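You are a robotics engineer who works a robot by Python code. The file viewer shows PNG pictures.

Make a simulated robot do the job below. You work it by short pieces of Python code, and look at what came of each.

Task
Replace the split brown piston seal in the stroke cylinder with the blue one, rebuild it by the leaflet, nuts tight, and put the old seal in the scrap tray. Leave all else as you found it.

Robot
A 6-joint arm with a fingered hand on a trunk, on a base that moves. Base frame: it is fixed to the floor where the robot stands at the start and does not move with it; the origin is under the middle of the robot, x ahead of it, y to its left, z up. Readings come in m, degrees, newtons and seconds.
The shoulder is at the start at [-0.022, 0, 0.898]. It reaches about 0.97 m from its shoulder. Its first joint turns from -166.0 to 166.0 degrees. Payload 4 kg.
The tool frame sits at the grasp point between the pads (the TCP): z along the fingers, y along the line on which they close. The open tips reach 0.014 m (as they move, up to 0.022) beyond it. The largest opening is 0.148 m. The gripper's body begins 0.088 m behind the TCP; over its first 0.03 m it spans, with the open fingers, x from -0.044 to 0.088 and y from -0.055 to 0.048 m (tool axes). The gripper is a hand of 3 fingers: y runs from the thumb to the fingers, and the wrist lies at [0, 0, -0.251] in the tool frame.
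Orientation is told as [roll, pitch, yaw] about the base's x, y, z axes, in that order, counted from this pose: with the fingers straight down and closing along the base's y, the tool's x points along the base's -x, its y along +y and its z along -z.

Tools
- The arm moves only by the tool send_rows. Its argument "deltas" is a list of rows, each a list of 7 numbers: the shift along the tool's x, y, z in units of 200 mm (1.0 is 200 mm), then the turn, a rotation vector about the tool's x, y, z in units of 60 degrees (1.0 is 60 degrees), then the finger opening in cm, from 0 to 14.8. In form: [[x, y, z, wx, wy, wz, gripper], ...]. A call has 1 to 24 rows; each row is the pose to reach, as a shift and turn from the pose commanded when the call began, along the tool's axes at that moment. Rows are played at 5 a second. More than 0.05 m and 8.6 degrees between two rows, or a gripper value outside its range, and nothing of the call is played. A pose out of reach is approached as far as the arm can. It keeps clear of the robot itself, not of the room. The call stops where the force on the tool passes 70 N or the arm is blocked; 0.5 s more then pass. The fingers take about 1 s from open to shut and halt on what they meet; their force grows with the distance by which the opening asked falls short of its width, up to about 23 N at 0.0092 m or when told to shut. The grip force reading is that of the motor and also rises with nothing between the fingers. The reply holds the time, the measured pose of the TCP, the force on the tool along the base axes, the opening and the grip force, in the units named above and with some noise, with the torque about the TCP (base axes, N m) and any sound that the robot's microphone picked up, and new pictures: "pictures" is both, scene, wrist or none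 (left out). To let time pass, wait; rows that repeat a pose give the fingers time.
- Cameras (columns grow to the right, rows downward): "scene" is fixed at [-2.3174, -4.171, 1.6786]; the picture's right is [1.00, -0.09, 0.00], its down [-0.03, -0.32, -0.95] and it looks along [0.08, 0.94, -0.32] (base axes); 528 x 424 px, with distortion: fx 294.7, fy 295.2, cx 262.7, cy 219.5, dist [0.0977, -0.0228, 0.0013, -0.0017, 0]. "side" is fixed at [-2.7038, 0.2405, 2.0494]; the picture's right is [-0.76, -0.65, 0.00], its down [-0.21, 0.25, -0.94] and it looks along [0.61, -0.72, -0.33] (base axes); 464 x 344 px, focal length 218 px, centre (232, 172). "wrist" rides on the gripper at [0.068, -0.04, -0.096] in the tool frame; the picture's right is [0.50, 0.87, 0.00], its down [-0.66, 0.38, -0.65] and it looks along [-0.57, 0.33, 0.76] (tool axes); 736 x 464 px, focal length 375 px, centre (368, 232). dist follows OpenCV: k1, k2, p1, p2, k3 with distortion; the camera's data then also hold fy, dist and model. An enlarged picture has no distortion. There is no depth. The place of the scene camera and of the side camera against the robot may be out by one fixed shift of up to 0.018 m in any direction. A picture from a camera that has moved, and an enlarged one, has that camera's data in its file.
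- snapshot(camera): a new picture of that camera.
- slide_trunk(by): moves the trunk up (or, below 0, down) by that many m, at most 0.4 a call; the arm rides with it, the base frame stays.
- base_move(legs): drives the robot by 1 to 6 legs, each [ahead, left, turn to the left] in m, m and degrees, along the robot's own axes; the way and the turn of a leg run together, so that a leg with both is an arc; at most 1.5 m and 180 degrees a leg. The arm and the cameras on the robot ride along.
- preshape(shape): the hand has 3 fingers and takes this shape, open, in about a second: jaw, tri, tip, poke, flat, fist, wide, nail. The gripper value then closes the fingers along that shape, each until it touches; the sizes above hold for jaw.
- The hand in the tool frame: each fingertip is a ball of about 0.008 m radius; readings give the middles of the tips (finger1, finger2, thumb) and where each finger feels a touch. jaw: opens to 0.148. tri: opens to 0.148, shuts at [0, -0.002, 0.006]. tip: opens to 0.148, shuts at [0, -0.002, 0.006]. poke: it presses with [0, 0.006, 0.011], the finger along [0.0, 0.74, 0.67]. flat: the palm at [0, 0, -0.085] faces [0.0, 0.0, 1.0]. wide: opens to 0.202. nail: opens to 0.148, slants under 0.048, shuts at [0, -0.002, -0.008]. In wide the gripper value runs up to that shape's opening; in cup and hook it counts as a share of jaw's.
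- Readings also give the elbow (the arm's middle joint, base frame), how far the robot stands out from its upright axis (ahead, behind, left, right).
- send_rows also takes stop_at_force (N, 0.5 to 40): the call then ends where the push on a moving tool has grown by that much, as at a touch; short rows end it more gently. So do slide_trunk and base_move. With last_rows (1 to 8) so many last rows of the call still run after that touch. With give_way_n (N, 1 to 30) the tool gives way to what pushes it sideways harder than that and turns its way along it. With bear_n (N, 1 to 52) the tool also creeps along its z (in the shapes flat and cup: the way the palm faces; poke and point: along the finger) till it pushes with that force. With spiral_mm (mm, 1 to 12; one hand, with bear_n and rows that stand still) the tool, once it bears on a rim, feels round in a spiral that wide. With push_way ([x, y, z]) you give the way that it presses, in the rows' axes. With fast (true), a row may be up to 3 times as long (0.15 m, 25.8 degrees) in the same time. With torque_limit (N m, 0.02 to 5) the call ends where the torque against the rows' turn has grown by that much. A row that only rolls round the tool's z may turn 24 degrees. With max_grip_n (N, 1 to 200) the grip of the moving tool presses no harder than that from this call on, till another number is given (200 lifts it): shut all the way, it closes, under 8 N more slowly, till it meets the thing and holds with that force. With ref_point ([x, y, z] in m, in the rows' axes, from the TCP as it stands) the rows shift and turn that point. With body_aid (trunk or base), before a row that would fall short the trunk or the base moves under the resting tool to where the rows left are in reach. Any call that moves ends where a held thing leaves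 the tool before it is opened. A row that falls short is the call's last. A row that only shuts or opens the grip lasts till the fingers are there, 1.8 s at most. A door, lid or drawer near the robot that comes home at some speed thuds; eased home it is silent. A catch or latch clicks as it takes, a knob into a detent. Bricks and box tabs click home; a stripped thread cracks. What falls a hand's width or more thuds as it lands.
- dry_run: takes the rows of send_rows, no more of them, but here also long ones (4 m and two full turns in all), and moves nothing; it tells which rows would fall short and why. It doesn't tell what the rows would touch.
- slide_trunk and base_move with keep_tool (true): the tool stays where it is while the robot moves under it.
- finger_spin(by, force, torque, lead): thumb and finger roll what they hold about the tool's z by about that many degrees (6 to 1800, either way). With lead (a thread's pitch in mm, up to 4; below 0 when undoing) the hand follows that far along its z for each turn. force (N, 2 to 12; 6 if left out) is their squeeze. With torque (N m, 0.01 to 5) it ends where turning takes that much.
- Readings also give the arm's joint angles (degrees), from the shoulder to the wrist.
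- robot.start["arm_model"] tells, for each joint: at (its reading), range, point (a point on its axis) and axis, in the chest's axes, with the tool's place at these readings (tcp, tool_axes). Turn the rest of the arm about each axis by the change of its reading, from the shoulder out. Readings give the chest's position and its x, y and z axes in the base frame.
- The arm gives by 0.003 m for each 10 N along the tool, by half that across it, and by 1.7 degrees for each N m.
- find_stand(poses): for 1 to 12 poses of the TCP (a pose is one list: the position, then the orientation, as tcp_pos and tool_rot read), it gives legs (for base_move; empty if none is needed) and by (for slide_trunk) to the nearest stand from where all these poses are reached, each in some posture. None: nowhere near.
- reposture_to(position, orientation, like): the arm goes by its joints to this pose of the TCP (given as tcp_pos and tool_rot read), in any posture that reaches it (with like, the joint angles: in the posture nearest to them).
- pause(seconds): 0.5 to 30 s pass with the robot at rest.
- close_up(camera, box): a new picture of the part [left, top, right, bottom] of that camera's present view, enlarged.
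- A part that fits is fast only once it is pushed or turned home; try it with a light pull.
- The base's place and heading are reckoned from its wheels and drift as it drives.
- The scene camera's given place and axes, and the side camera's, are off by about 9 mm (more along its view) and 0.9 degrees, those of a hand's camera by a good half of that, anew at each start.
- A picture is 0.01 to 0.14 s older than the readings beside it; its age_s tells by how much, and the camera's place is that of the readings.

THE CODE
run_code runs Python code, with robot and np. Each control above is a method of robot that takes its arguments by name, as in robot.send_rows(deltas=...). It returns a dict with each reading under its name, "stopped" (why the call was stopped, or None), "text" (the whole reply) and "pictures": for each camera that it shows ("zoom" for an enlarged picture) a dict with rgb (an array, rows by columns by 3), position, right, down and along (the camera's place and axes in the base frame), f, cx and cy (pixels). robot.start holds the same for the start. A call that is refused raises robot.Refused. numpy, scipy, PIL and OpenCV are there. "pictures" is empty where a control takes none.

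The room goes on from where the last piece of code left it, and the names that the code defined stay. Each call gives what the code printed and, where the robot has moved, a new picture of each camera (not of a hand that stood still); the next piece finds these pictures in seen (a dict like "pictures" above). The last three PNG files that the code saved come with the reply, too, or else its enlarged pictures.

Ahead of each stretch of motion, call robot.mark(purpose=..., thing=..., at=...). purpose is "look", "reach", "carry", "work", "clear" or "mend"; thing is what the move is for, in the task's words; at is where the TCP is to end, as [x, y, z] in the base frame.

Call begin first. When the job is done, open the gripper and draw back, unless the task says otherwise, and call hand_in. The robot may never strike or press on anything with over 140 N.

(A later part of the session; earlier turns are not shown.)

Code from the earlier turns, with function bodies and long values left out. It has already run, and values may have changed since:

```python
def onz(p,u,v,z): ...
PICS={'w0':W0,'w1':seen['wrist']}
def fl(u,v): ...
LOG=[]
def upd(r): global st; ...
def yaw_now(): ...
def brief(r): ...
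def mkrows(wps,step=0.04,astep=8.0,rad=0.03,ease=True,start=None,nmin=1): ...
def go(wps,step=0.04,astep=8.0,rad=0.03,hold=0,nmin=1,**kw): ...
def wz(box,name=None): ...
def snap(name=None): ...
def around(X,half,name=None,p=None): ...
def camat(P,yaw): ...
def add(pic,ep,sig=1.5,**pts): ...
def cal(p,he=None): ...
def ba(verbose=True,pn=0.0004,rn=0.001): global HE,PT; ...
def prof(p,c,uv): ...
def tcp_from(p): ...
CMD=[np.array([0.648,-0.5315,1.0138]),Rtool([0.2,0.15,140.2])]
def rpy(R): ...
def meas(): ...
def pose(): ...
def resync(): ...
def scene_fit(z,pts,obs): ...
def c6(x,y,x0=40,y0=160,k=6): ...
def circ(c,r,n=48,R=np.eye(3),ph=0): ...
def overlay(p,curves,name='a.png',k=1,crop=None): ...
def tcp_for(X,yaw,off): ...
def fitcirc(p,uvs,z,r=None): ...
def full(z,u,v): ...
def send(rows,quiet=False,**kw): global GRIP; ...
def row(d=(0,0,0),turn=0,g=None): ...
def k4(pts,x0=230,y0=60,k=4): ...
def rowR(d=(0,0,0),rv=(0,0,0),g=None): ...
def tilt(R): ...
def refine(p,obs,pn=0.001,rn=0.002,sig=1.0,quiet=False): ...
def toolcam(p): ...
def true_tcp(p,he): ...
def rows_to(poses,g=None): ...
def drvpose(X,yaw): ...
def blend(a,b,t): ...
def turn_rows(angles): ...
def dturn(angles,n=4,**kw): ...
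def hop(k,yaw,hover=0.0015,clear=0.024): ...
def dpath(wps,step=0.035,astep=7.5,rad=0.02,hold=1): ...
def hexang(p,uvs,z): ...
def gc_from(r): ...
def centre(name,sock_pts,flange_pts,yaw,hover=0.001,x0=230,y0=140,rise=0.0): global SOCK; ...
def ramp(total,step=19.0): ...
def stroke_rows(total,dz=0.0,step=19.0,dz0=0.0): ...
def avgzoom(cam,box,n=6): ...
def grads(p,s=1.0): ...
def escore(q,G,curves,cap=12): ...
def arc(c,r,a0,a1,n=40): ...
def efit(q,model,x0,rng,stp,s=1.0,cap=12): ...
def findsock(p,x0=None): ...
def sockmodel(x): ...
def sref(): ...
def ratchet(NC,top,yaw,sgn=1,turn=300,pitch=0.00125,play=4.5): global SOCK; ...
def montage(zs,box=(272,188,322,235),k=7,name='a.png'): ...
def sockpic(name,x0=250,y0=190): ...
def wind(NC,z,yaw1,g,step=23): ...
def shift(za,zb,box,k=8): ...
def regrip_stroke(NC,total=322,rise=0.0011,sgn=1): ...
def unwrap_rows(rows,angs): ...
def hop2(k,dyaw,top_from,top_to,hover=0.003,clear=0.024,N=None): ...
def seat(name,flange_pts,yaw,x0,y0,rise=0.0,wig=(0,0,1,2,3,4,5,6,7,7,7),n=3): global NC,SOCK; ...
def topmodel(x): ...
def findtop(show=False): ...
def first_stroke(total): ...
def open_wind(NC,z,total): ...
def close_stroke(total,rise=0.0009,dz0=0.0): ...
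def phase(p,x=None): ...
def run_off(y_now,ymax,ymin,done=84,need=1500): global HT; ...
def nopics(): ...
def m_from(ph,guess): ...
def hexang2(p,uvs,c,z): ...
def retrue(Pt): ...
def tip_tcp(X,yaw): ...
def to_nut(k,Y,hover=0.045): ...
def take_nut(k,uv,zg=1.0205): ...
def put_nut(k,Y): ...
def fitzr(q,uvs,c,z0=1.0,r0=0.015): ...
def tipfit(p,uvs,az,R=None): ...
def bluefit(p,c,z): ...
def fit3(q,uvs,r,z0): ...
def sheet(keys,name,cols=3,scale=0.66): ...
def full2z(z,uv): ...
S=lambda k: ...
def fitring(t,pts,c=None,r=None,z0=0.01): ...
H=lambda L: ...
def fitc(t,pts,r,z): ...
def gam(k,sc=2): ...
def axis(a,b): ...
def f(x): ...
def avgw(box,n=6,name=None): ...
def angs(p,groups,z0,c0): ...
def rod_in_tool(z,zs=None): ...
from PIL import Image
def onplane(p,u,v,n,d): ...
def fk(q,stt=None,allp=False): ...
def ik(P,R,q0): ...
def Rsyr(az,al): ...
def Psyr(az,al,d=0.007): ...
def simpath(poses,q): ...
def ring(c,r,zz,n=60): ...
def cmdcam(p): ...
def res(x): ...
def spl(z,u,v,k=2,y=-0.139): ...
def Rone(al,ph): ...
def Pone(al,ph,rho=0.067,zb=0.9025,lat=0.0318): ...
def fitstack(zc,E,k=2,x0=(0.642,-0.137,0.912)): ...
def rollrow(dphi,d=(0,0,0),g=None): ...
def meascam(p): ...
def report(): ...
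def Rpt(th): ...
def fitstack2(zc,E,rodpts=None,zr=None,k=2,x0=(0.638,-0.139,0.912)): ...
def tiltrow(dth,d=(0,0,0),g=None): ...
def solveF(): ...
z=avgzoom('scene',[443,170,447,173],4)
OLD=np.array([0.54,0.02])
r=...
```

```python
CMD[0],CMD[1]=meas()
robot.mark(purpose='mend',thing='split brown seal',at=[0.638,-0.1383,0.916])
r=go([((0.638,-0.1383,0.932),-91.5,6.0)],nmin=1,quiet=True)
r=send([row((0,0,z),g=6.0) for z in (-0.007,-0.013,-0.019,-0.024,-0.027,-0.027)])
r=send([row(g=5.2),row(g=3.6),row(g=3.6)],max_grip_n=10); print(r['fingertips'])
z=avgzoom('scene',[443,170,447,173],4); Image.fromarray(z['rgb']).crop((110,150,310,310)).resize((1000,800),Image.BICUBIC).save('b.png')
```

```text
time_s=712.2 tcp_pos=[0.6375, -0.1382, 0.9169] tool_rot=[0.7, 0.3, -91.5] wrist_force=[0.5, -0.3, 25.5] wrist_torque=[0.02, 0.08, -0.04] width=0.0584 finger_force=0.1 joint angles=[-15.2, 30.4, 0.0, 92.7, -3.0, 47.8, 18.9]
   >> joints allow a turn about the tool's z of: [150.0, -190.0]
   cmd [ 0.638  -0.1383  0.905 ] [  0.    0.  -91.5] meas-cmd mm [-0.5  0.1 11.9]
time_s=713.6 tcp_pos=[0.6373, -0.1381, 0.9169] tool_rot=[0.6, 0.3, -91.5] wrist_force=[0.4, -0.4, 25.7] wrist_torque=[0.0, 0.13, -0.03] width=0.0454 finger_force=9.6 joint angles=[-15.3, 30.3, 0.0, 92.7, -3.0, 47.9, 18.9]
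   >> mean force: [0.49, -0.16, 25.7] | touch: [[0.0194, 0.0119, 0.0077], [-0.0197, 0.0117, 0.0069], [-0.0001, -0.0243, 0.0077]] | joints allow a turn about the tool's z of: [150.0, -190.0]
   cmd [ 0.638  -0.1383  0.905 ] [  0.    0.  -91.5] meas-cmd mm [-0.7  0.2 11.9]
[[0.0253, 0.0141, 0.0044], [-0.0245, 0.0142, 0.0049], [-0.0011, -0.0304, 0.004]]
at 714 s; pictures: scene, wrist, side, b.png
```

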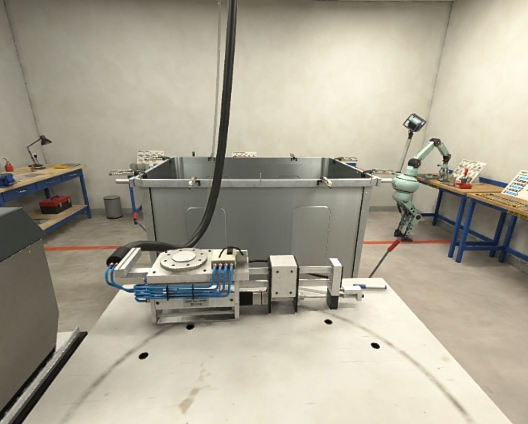

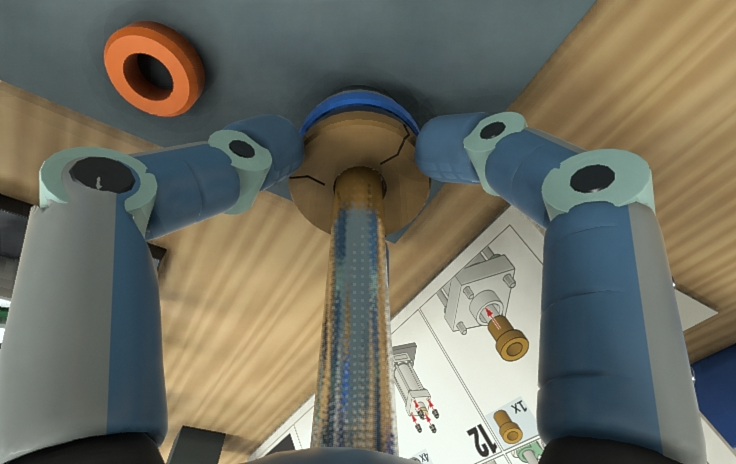

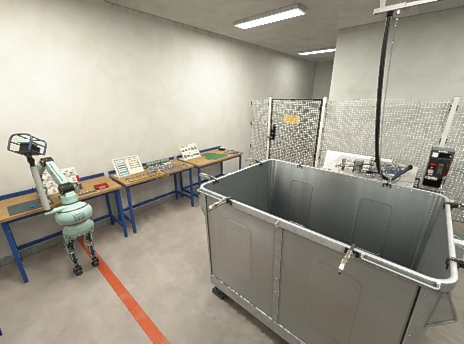

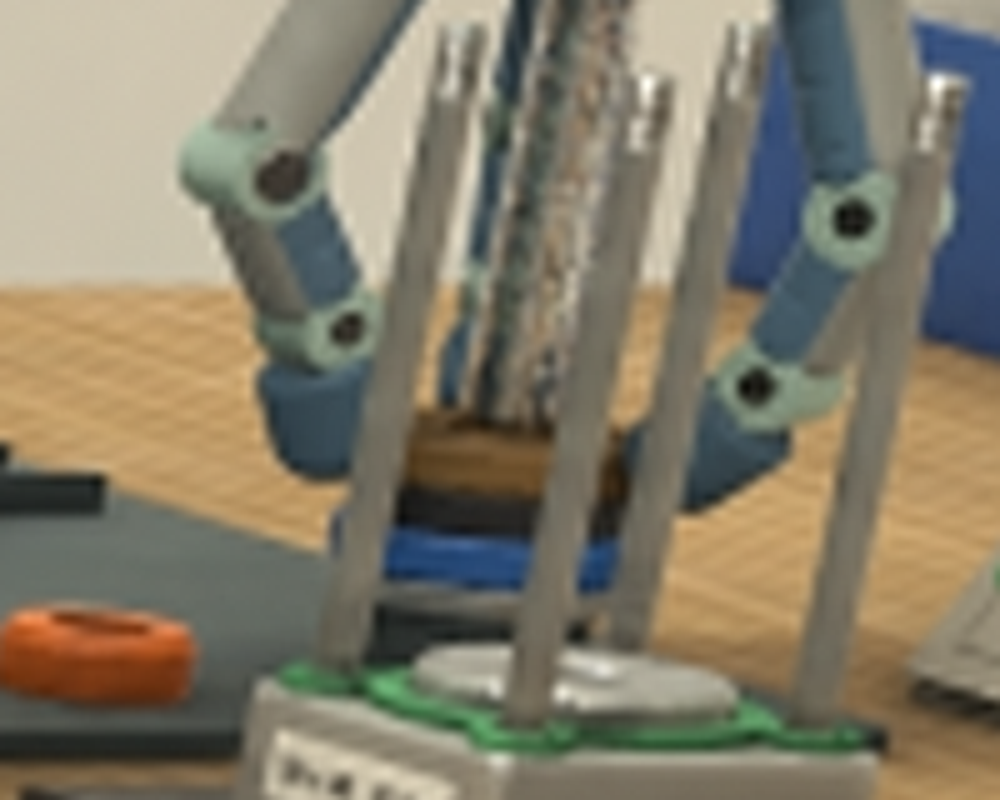

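```python
robot.mark(purpose='carry',thing='split brown seal',at=[0.638,-0.1383,0.95])
r=send([row((0,0,z)) for z in (0.005,0.010,0.015,0.021,0.028,0.036,0.043,0.047,0.047,0.047)]); print(r['fingertips'])
z=avgzoom('scene',[443,170,447,173],4); Image.fromarray(z['rgb']).crop((110,130,310,290)).resize((1000,800),Image.BICUBIC).save('b.png')
```

```text
time_s=715.7 tcp_pos=[0.6379, -0.1375, 0.9526] tool_rot=[0.3, 0.1, -91.6] wrist_force=[1.0, 0.0, -0.1] wrist_torque=[0.0, 0.02, 0.0] width=0.0445 finger_force=10.0 joint angles=[-15.4, 27.2, 0.0, 91.5, -2.9, 52.5, 18.8]
   >> mean force: [0.18, -0.14, 0.13] | touch: [[0.0206, 0.0125, 0.0068], [-0.0195, 0.0119, 0.008], [0.0, -0.0239, 0.0074]] | joints allow a turn about the tool's z of: [150.0, -190.0]
   cmd [ 0.638  -0.1383  0.952 ] [  0.    0.  -91.5] meas-cmd mm [-0.1  0.8  0.6]
[[0.0241, 0.015, 0.0048], [-0.0239, 0.0149, 0.0046], [-0.0004, -0.0289, 0.0052]]
at 716 s; pictures: scene, wrist, side, b.png
```

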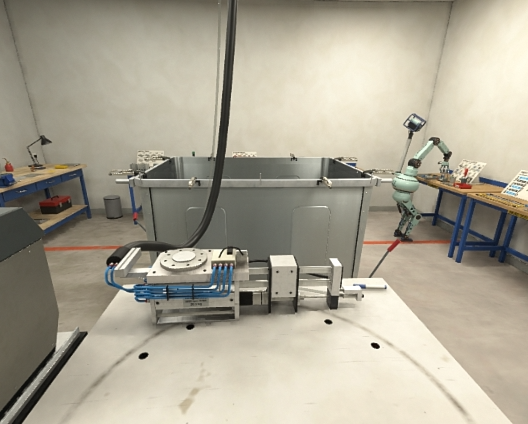

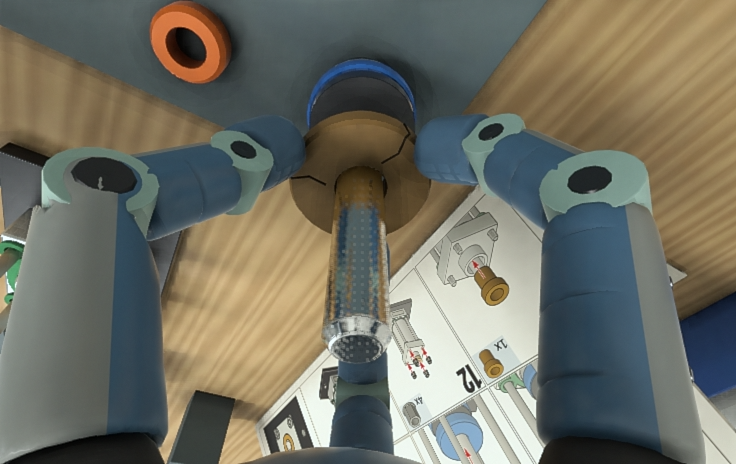

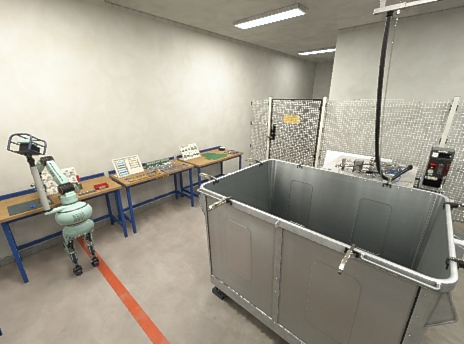

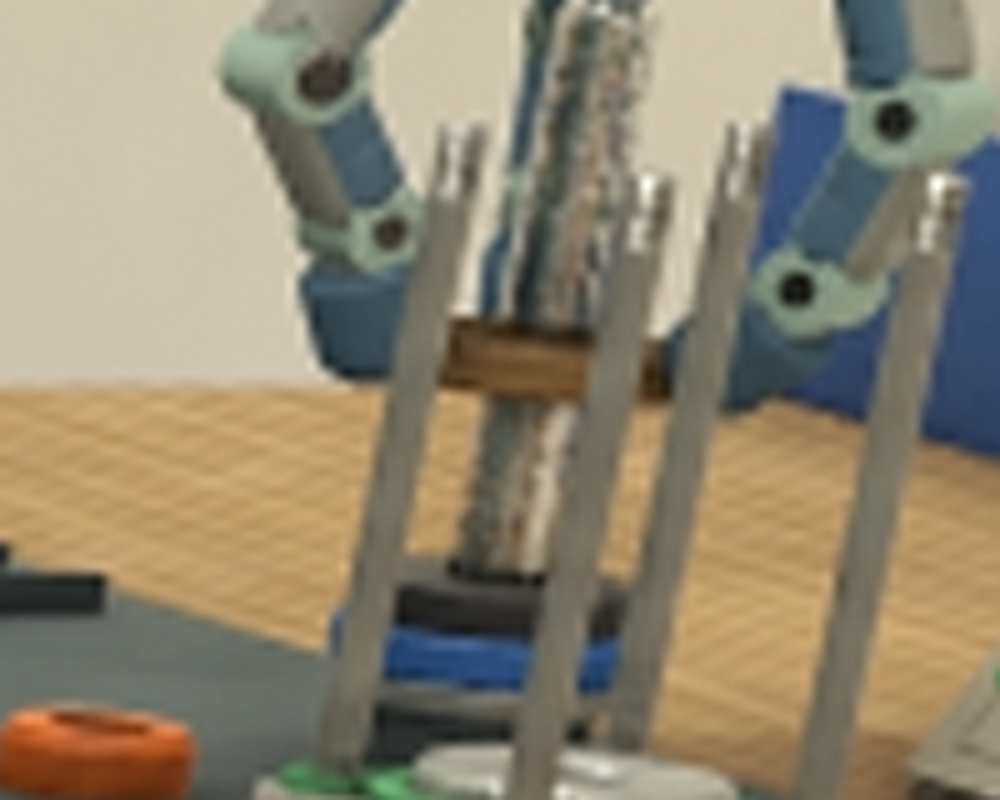

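```python
robot.mark(purpose='carry',thing='split brown seal',at=[0.54,0.02,0.881])
rows=[row((0,0,z)) for z in (0.008,0.022,0.039,0.056,0.071,0.081)]
P0,R0=pose()
rows+=[row(np.array(p)-P0) for p in [(0.632,-0.128,1.037),(0.617,-0.102,1.035),(0.598,-0.072,1.022),(0.578,-0.042,1.0),(0.560,-0.014,0.972),(0.546,0.008,0.94),(0.540,0.019,0.912),(0.540,0.02,0.896),(0.540,0.02,0.888)]]
r=send(rows)
snap('old_held')
if not r['stopped']:
    r=send([row((0,0,-0.002*i)) for i in range(1,7)],stop_at_force=2)
    snap('old_down')
```

```text
time_s=718.8 tcp_pos=[0.5502, 0.0028, 0.947] tool_rot=[-0.1, -0.2, -91.7] wrist_force=[0.1, -0.1, 0.3] wrist_torque=[0.01, -0.01, 0.02] width=0.0323 finger_force=10.1 joint angles=[-33.8, 26.0, 0.0, 96.7, -6.4, 50.2, 39.4]
   >> joints allow a turn about the tool's z of: [130.0, -210.0] | stopped in row 14: the held thing left the tool; the commanded pose is now the measured one
   STOPPED stopped in row 14: the held thing left the tool; the commanded pose is now the measured one
   cmd [0.5495 0.0025 0.948 ] [  0.    0.  -91.5] meas-cmd mm [ 0.7  0.3 -1. ]
at 719 s; pictures: scene, wrist, side
```

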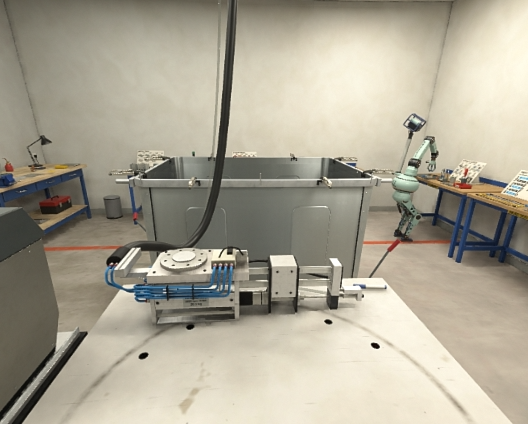

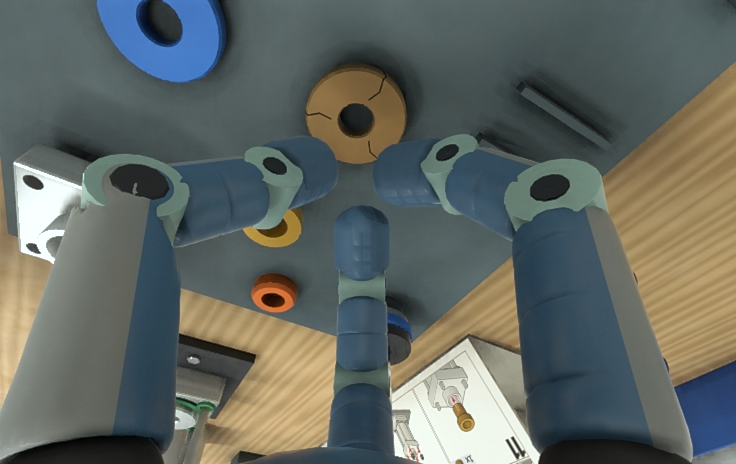

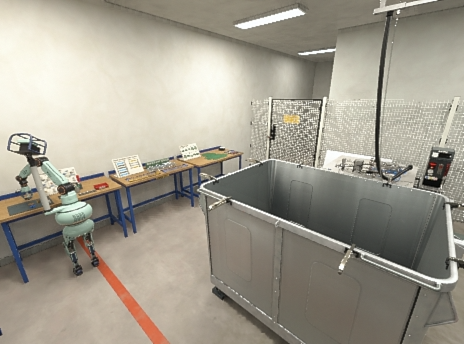

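```python
CMD[0],CMD[1]=meas()
print(LOG[-1]['text'][-300:])
w=snap('w143'); wc=meascam(w)
zt=0.8655+0.008
print('old',onz(wc,355,120,zt),'new',onz(wc,161,22,zt))
NEW=onz(wc,161,22,zt)[:2]
robot.mark(purpose='reach',thing='blue seal',at=[float(NEW[0]),float(NEW[1]),0.878])
r=go([((0.50,0.0,0.935),-91.5,5.2),((NEW[0],NEW[1],0.915),-91.5,6.4),((NEW[0],NEW[1],0.897),-91.5,6.4)],step=0.03,rad=0.015)
z=avgw([260,60,480,240],3,'z144'); Image.fromarray(z['rgb']).resize((z['rgb'].shape[1]*2,z['rgb'].shape[0]*2),Image.BICUBIC).save('a.png')
```

```text
x, y, heading: [0.1382, -0.2803, 0.3]
stands out: [0.473, 0.292, 0.378, 0.26]
chest position: [0.0784, -0.2815, 1.1039]
chest axes: [[0.9882, 0.0029, -0.1532], [-0.003, 1.0, 0.0001], [0.1532, 0.0003, 0.9882]]
stopped in row 14: the held thing left the tool; the commanded pose is now the measured one
old [ 0.5477 -0.0035  0.8735] new [ 0.4599 -0.0031  0.8735]
time_s=720.3 tcp_pos=[0.4593, -0.0019, 0.8957] tool_rot=[0.0, -0.2, -91.7] wrist_force=[0.0, 0.2, 0.1] wrist_torque=[0.0, 0.04, 0.02] width=0.0634 finger_force=0.1 joint angles=[-39.1, 22.6, 0.0, 115.1, -9.6, 35.9, 48.5]
   >> joints allow a turn about the tool's z of: [120.0, -220.0]
   cmd [ 0.4599 -0.0031  0.897 ] [  0.    0.  -91.5] meas-cmd mm [-0.6  1.2 -1.3]
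at 720 s; pictures: scene, wrist, side, a.png
```

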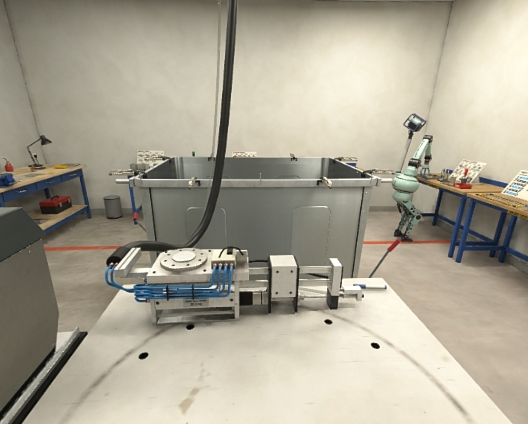

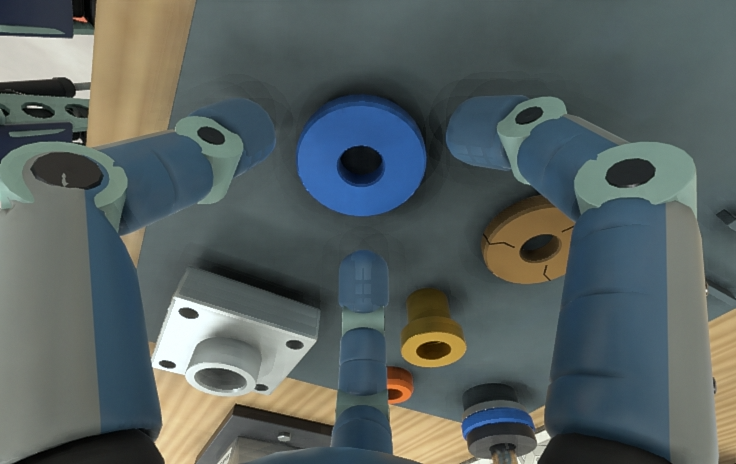

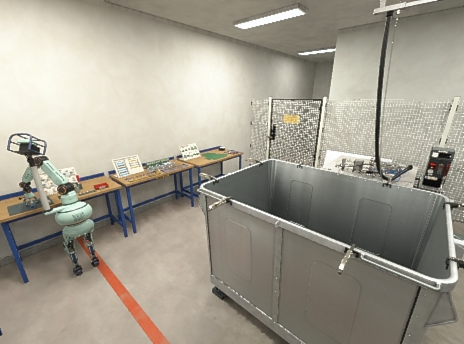

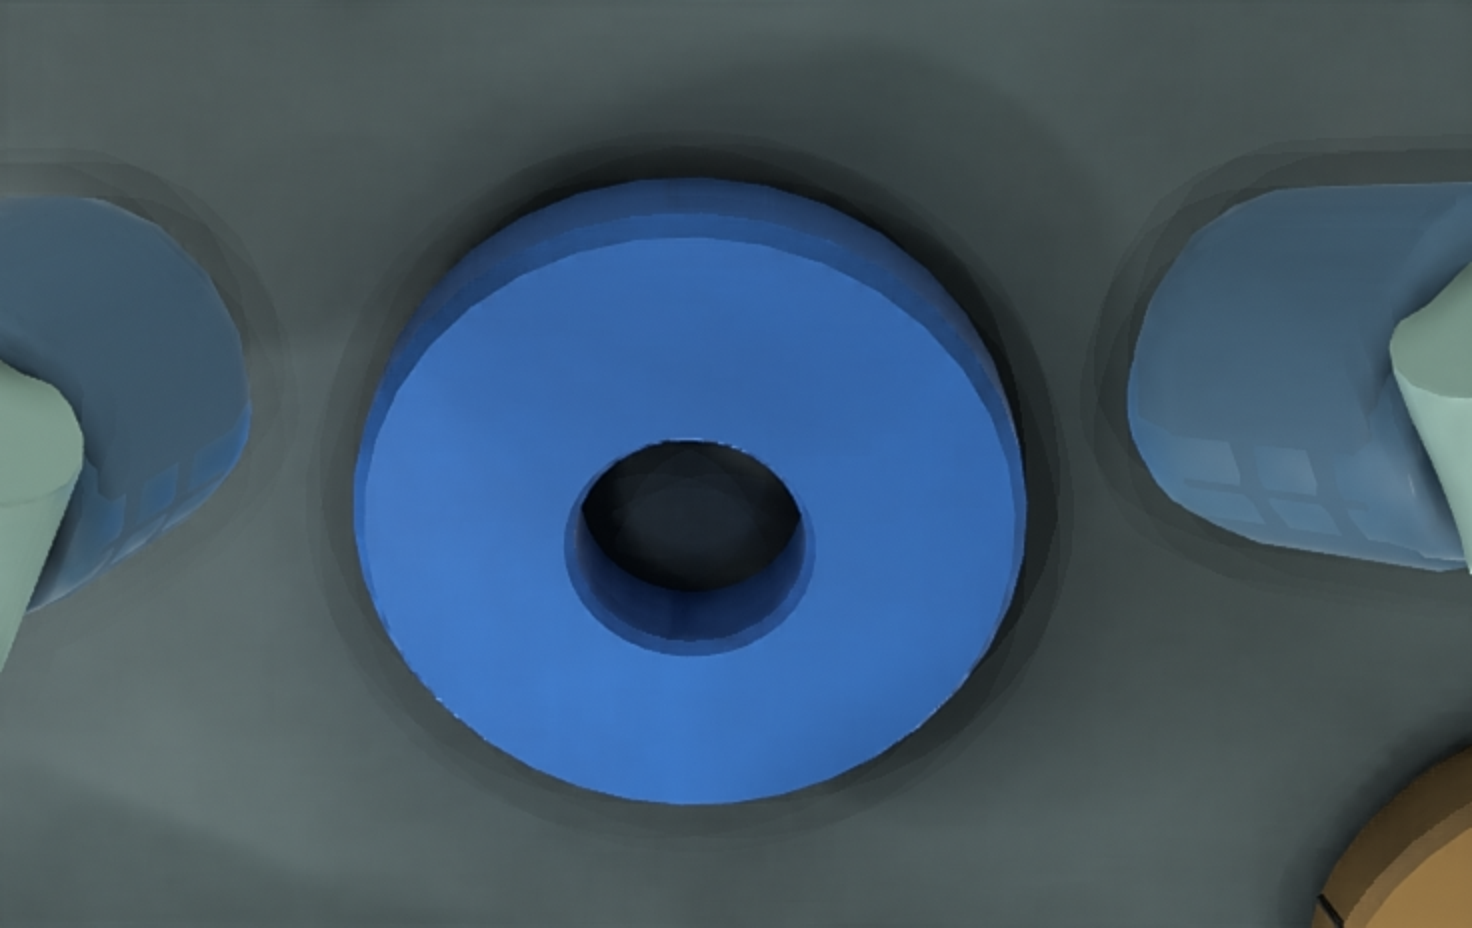

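```python
zc=meascam(PICS['z144'])
pts=[(u/2,v/2) for u,v in [(690,238),(880,290),(1010,500),(920,715),(690,803),(470,730),(365,510),(480,305)]]
print(fitcirc(zc,pts,0.8735))
r=send([row((0,0,z),g=6.0) for z in (-0.007,-0.013,-0.018,-0.021,-0.024,-0.024,-0.024)])
print(r['fingertips'])
```

```text
(array([ 0.4576, -0.0015,  0.0227]), 0.00031337464503275805)
time_s=722.2 tcp_pos=[0.46, -0.0028, 0.8812] tool_rot=[0.3, 0.0, -91.6] wrist_force=[-0.1, -1.2, 21.6] wrist_torque=[-0.05, -0.11, 0.01] width=0.0586 finger_force=0.0 joint angles=[-38.9, 24.5, 0.0, 115.3, -10.3, 33.5, 49.0]
   >> mean force: [-0.05, -1.24, 19.5] | touch: [[0.0321, 0.018, 0.0151], [-0.0325, 0.018, 0.0152], [-0.0003, -0.0401, 0.0146]] | joints allow a turn about the tool's z of: [120.0, -220.0]
   cmd [ 0.4599 -0.0031  0.873 ] [  0.    0.  -91.5] meas-cmd mm [0.1 0.3 8.2]
[[0.032, 0.0177, 0.0059], [-0.0328, 0.0184, 0.0061], [-0.0001, -0.037, 0.0064]]
at 722 s; pictures: scene, wrist, side
```

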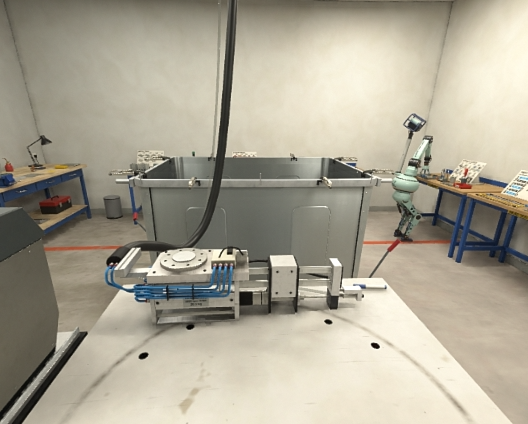

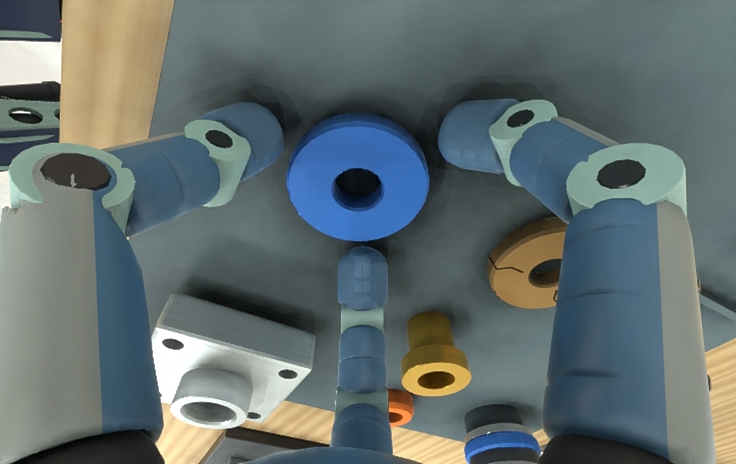

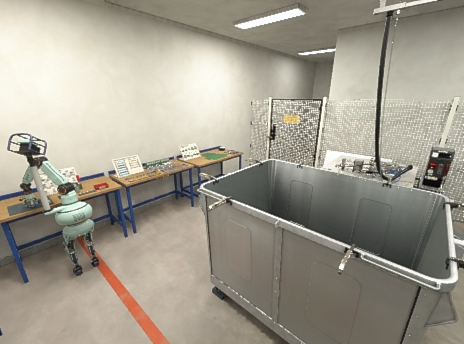

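```python
r=send([row((0,0,0.002),g=5.2),row((0,0,0.003),g=3.8),row((0,0,0.003),g=3.6)],max_grip_n=12); print(r['fingertips'])
z=avgw([260,80,480,260],3,'z145'); Image.fromarray(z['rgb']).save('a.png')
z=avgzoom('scene',[432,172,436,175],4); Image.fromarray(z['rgb']).resize((1056,848),Image.BICUBIC).save('b.png')
```

```text
time_s=722.9 tcp_pos=[0.4603, -0.0013, 0.8787] tool_rot=[-0.2, 0.0, -91.7] wrist_force=[0.1, 1.2, 9.3] wrist_torque=[0.02, 0.13, -0.01] width=0.0503 finger_force=12.2 joint angles=[-38.8, 24.8, 0.0, 115.2, -9.7, 33.8, 48.4]
   >> touch: [[0.0199, 0.011, 0.0053], [-0.0197, 0.0123, 0.0069], [-0.0001, -0.028, 0.008]] | joints allow a turn about the tool's z of: [120.0, -220.0]
   cmd [ 0.4599 -0.0031  0.876 ] [  0.    0.  -91.5] meas-cmd mm [0.4 1.8 2.7]
[[0.0235, 0.0136, 0.003], [-0.0253, 0.0138, 0.0046], [0.0004, -0.0301, 0.0039]]
at 723 s; pictures: scene, wrist, side, a.png, b.png
```

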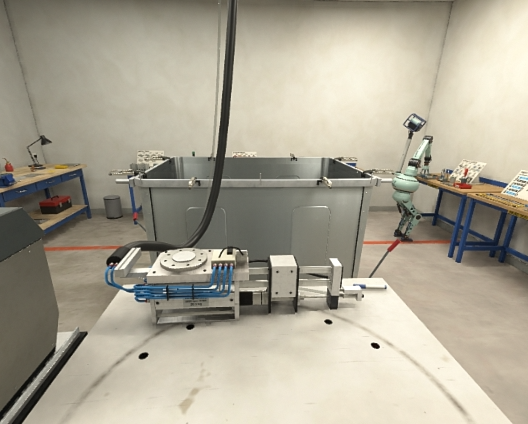

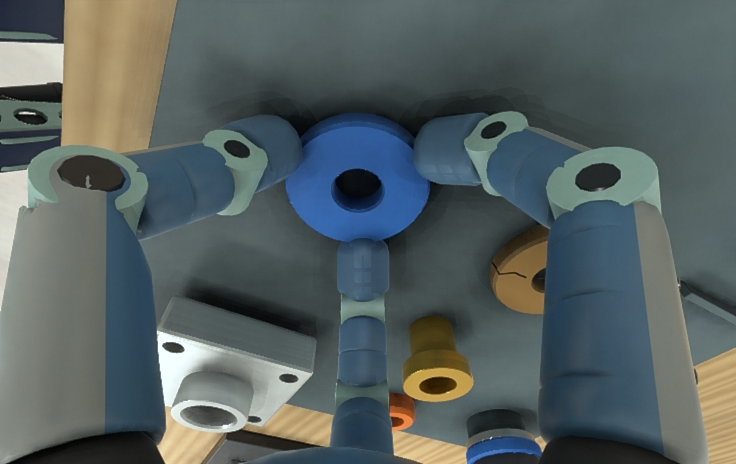

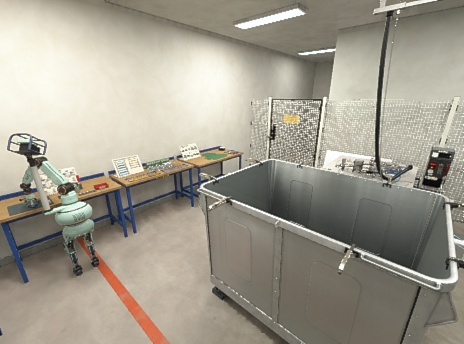

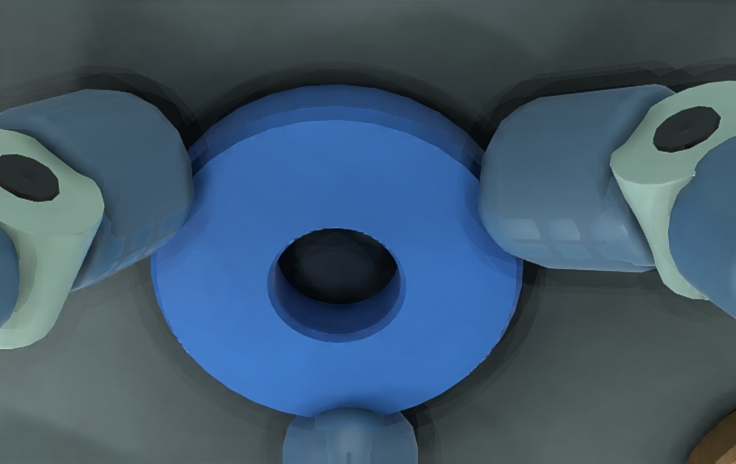

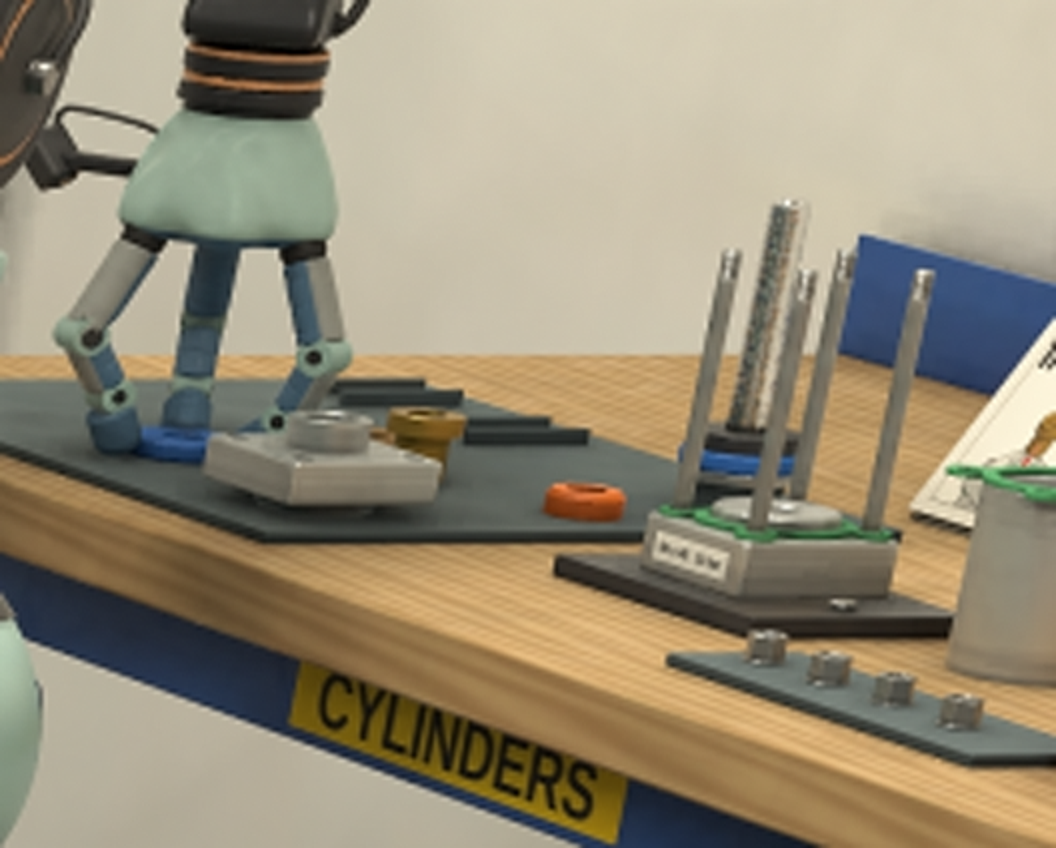

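```python
BUMP=np.array([0.5578,-0.1518])
robot.mark(purpose='carry',thing='blue seal',at=[0.5578,-0.1518,0.892])
P0,_=pose()
r=go([((P0[0],P0[1],0.932),-91.5,None),((BUMP[0],BUMP[1],0.932),-91.5,None),((BUMP[0],BUMP[1],0.8915),-91.5,None)],step=0.04,rad=0.02)
snap('w146')
```

```text
time_s=725.0 tcp_pos=[0.557, -0.1512, 0.8928] tool_rot=[0.0, 0.0, -91.6] wrist_force=[0.3, 0.6, 3.7] wrist_torque=[0.05, 0.0, -0.01] width=0.0473 finger_force=6.7 joint angles=[-16.1, 23.6, 0.0, 111.0, -4.0, 37.0, 20.9]
   >> touch: [[0.0193, 0.0114, 0.0072], [-0.0195, 0.0118, 0.0065], [-0.0004, -0.0252, 0.007]] | joints allow a turn about the tool's z of: [150.0, -190.0]
   cmd [ 0.5578 -0.1518  0.8915] [  0.    0.  -91.5] meas-cmd mm [-0.8  0.6  1.3]
at 725 s; pictures: scene, wrist, side
```

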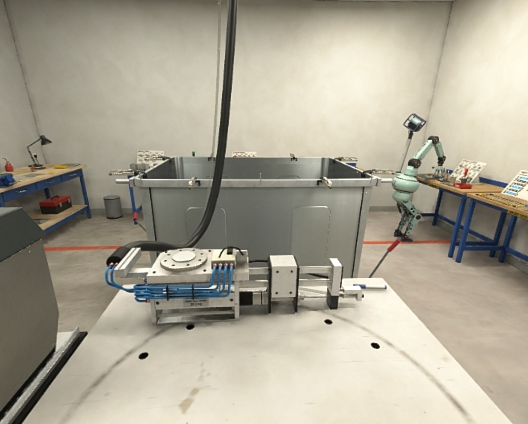

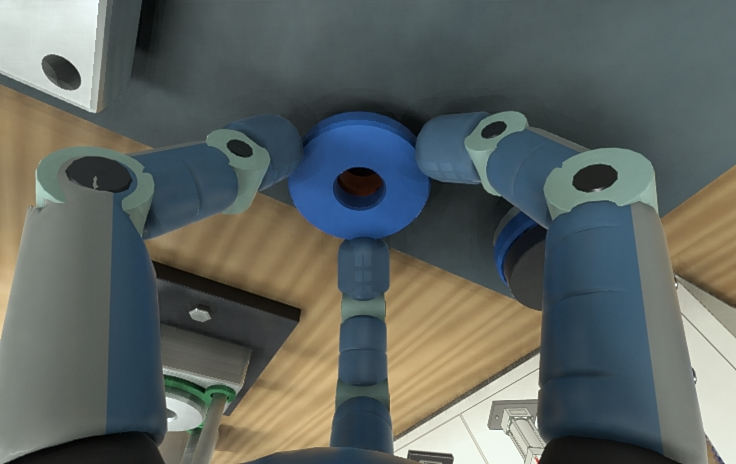

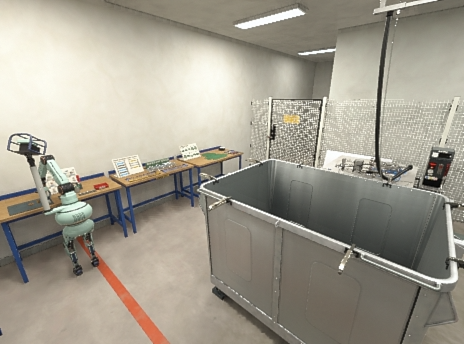

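```python
r=send([row((0,0,0),g=4.8),row((0,0,0),g=5.5),row((0,0,-0.0035),g=5.5),row((0,0,-0.0035),g=5.5)],quiet=True)
r=send([row(g=4.8),row(g=3.6),row(g=3.6)],max_grip_n=10); print(r['fingertips'])
snap('w147')
RS=np.array([0.638,-0.1383])
t=np.array(r['touch'],float) if all(x is not None for x in r['touch']) else None
if t is not None and t[:,2].max()<0.0068:
    robot.mark(purpose='carry',thing='blue seal',at=[0.638,-0.1383,0.922])
    P0,_=pose()
    r=go([((P0[0],P0[1],0.92),-91.5,None),((P0[0]+0.005,P0[1],1.028),-91.5,None),((RS[0],RS[1],1.028),-91.5,None),((RS[0],RS[1],1.021),-91.5,None)],step=0.035,rad=0.012)
    z=avgw([280,110,440,260],3,'z148'); Image.fromarray(z['rgb']).resize((z['rgb'].shape[1]*2,z['rgb'].shape[0]*2),Image.BICUBIC).save('a.png')
```

```text
time_s=728.1 tcp_pos=[0.5576, -0.1502, 0.8883] tool_rot=[0.0, 0.0, -91.6] wrist_force=[0.5, -0.8, -0.5] wrist_torque=[-0.03, 0.01, -0.01] width=0.0465 finger_force=9.6 joint angles=[-16.2, 24.0, 0.0, 111.2, -4.2, 36.3, 21.2]
   >> mean force: [0.03, 0.04, 0.16] | touch: [[0.0203, 0.0107, 0.0054], [-0.0211, 0.0109, 0.0049], [-0.0004, -0.0235, 0.0049]] | joints allow a turn about the tool's z of: [150.0, -190.0]
   cmd [ 0.5578 -0.1518  0.888 ] [  0.    0.  -91.5] meas-cmd mm [-0.2  1.6  0.3]
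[[0.025, 0.0138, 0.0053], [-0.0249, 0.0148, 0.0049], [0.0, -0.0299, 0.0059]]
time_s=730.2 tcp_pos=[0.638, -0.1377, 1.021] tool_rot=[-0.1, 0.0, -91.6] wrist_force=[0.7, -0.2, 0.0] wrist_torque=[-0.02, -0.02, 0.02] width=0.0458 finger_force=9.9 joint angles=[-15.8, 22.6, 0.0, 87.0, -2.7, 62.0, 18.7]
   >> touch: [[0.0196, 0.0103, 0.0047], [-0.02, 0.0119, 0.0053], [0.0006, -0.024, 0.0052]] | joints allow a turn about the tool's z of: [150.0, -190.0]
   cmd [ 0.638  -0.1383  1.021 ] [  0.    0.  -91.5] meas-cmd mm [0.  0.6 0. ]
at 730 s; pictures: scene, wrist, side, a.png
```

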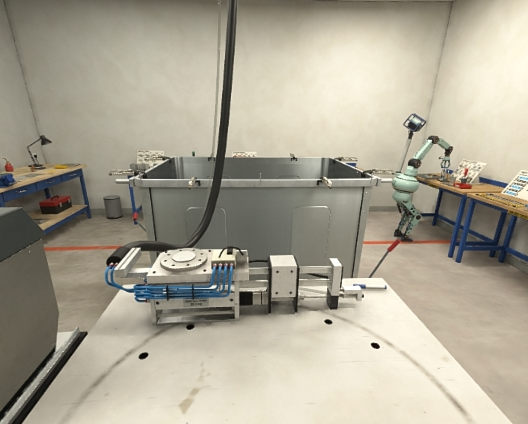

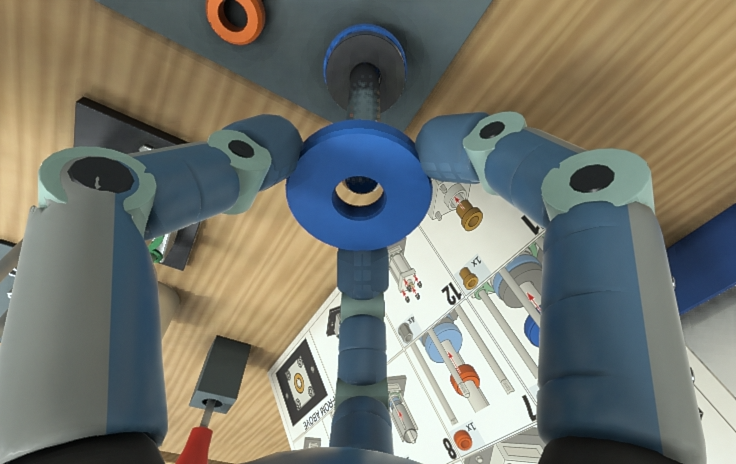

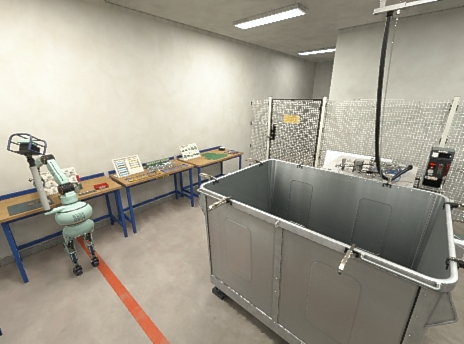

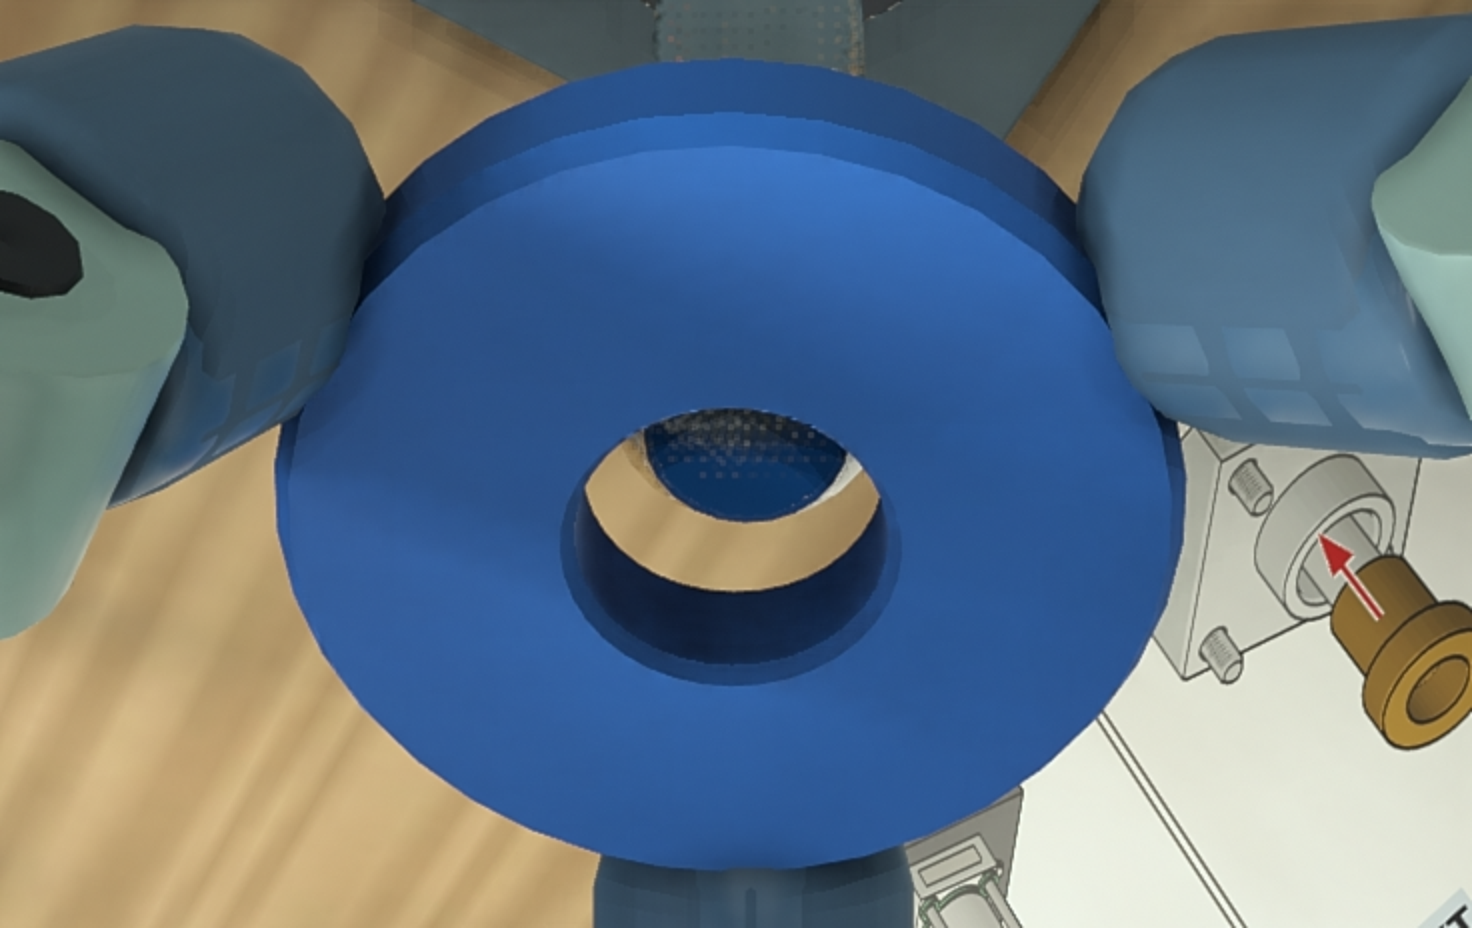

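```python
r=send([row((0.0007,-0.0003,z)) for z in (-0.003,-0.007,-0.011,-0.016)],stop_at_force=2.5)
if not r['stopped']:
    r=send([row((0,0,z)) for z in (-0.012,-0.03,-0.05,-0.067,-0.079,-0.085,-0.0865)])
    z=avgzoom('scene',[443,170,447,173],4); Image.fromarray(z['rgb']).crop((110,130,310,290)).resize((1000,800),Image.BICUBIC).save('b.png')
```

```text
time_s=731.3 tcp_pos=[0.6388, -0.138, 1.004] tool_rot=[0.0, 0.0, -91.6] wrist_force=[0.4, 0.1, -0.8] wrist_torque=[0.0, 0.0, 0.01] width=0.0458 finger_force=9.7 joint angles=[-15.7, 23.7, 0.0, 87.9, -2.8, 59.9, 18.7]
   >> touch: [[0.0195, 0.0111, 0.0052], [-0.0207, 0.0109, 0.0051], [-0.0002, -0.0245, 0.0048]] | joints allow a turn about the tool's z of: [150.0, -190.0]
   cmd [ 0.6387 -0.1386  1.005 ] [  0.    0.  -91.5] meas-cmd mm [ 0.1  0.6 -1. ]
time_s=732.9 tcp_pos=[0.6384, -0.1375, 0.919] tool_rot=[0.0, 0.0, -91.6] wrist_force=[-0.1, 0.4, 2.1] wrist_torque=[-0.03, 0.03, 0.03] width=0.0462 finger_force=9.4 joint angles=[-15.3, 30.3, 0.0, 92.2, -3.1, 49.0, 19.0]
   >> touch: [[0.0198, 0.0108, 0.005], [-0.0211, 0.0116, 0.0053], [0.0, -0.0251, 0.0053]] | joints allow a turn about the tool's z of: [150.0, -190.0]
   cmd [ 0.6387 -0.1386  0.9185] [  0.    0.  -91.5] meas-cmd mm [-0.3  1.1  0.5]
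at 733 s; pictures: scene, wrist, side, b.png
```

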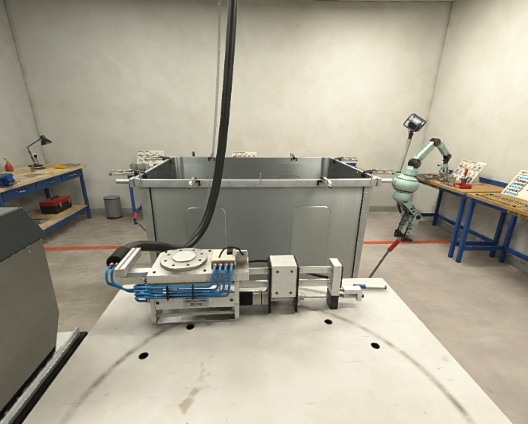

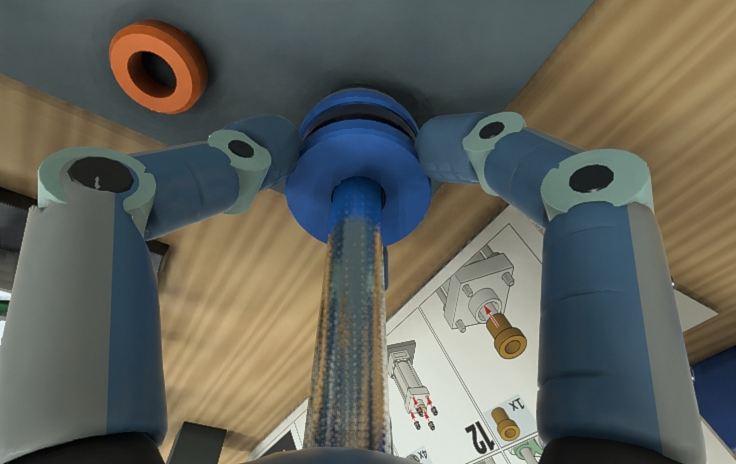

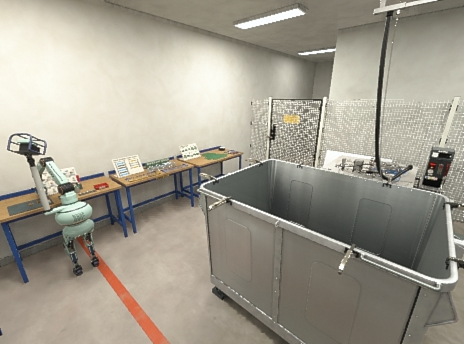

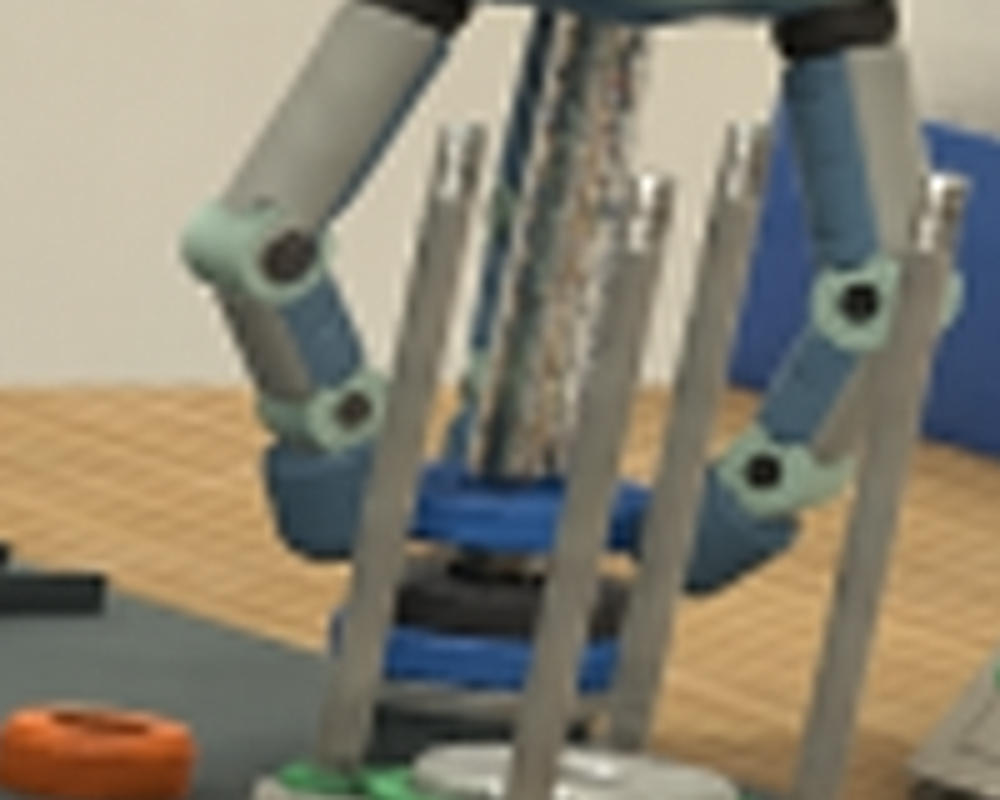

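```python
robot.mark(purpose='work',thing='blue seal',at=[0.6387,-0.1386,0.923])
r=send([row(g=4.9),row((0,0,0.001),g=5.6),row((0,0,0.008),g=5.6),row((0,0,0.0125),g=4.2),row((0,0,0.0125),g=2.3)],max_grip_n=200)
r=send([row((0,0,-0.003*i)) for i in range(1,7)],stop_at_force=18); print(r['fingertips']); print(r['text'][-300:])
z=avgzoom('scene',[443,170,447,173],4); Image.fromarray(z['rgb']).crop((110,130,310,290)).resize((1000,800),Image.BICUBIC).save('b.png')
```

```text
time_s=735.8 tcp_pos=[0.6382, -0.1386, 0.9312] tool_rot=[0.0, 0.0, -91.6] wrist_force=[-0.5, -0.1, 0.1] wrist_torque=[-0.02, -0.05, -0.04] width=0.0241 finger_force=0.1 joint angles=[-15.4, 29.2, 0.0, 91.9, -3.0, 50.4, 18.9]
   >> joints allow a turn about the tool's z of: [150.0, -190.0]
   cmd [ 0.6387 -0.1386  0.931 ] [  0.    0.  -91.5] meas-cmd mm [-0.5  0.   0.2]
time_s=737.4 tcp_pos=[0.6377, -0.1377, 0.9262] tool_rot=[0.1, 0.1, -91.6] wrist_force=[0.1, -0.2, 3.4] wrist_torque=[0.0, -0.02, 0.02] width=0.023 finger_force=0.1 joint angles=[-15.4, 29.7, 0.0, 91.9, -3.0, 49.9, 18.9]
   >> touch: [[0.0164, 0.0081, 0.0151], -, [-0.0008, -0.021, 0.0149]] | joints allow a turn about the tool's z of: [150.0, -190.0] | stopped in row 6: the force on the tool changed by as much as was asked; the commanded pose now lies on the row's line, as far along as the tool got
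   STOPPED stopped in row 6: the force on the tool changed by as much as was asked; the commanded pose now lies on the row's line, as far along as the tool got
   cmd [ 0.6387 -0.1386  0.9262] [  0.    0.  -91.5] meas-cmd mm [-1.   0.9  0. ]
[[0.0173, 0.0101, 0.0058], [-0.0177, 0.0101, 0.0066], [-0.0001, -0.0185, 0.0065]]
0.292, 0.365, 0.26]
chest position: [0.0776, -0.2807, 1.1028]
chest axes: [[0.9882, 0.0029, -0.1531], [-0.0029, 1.0, 0.0001], [0.1531, 0.0004, 0.9882]]
stopped in row 6: the force on the tool changed by as much as was asked; the commanded pose now lies on the row's line, as far along as the tool got
at 737 s; pictures: scene, wrist, side, b.png
```

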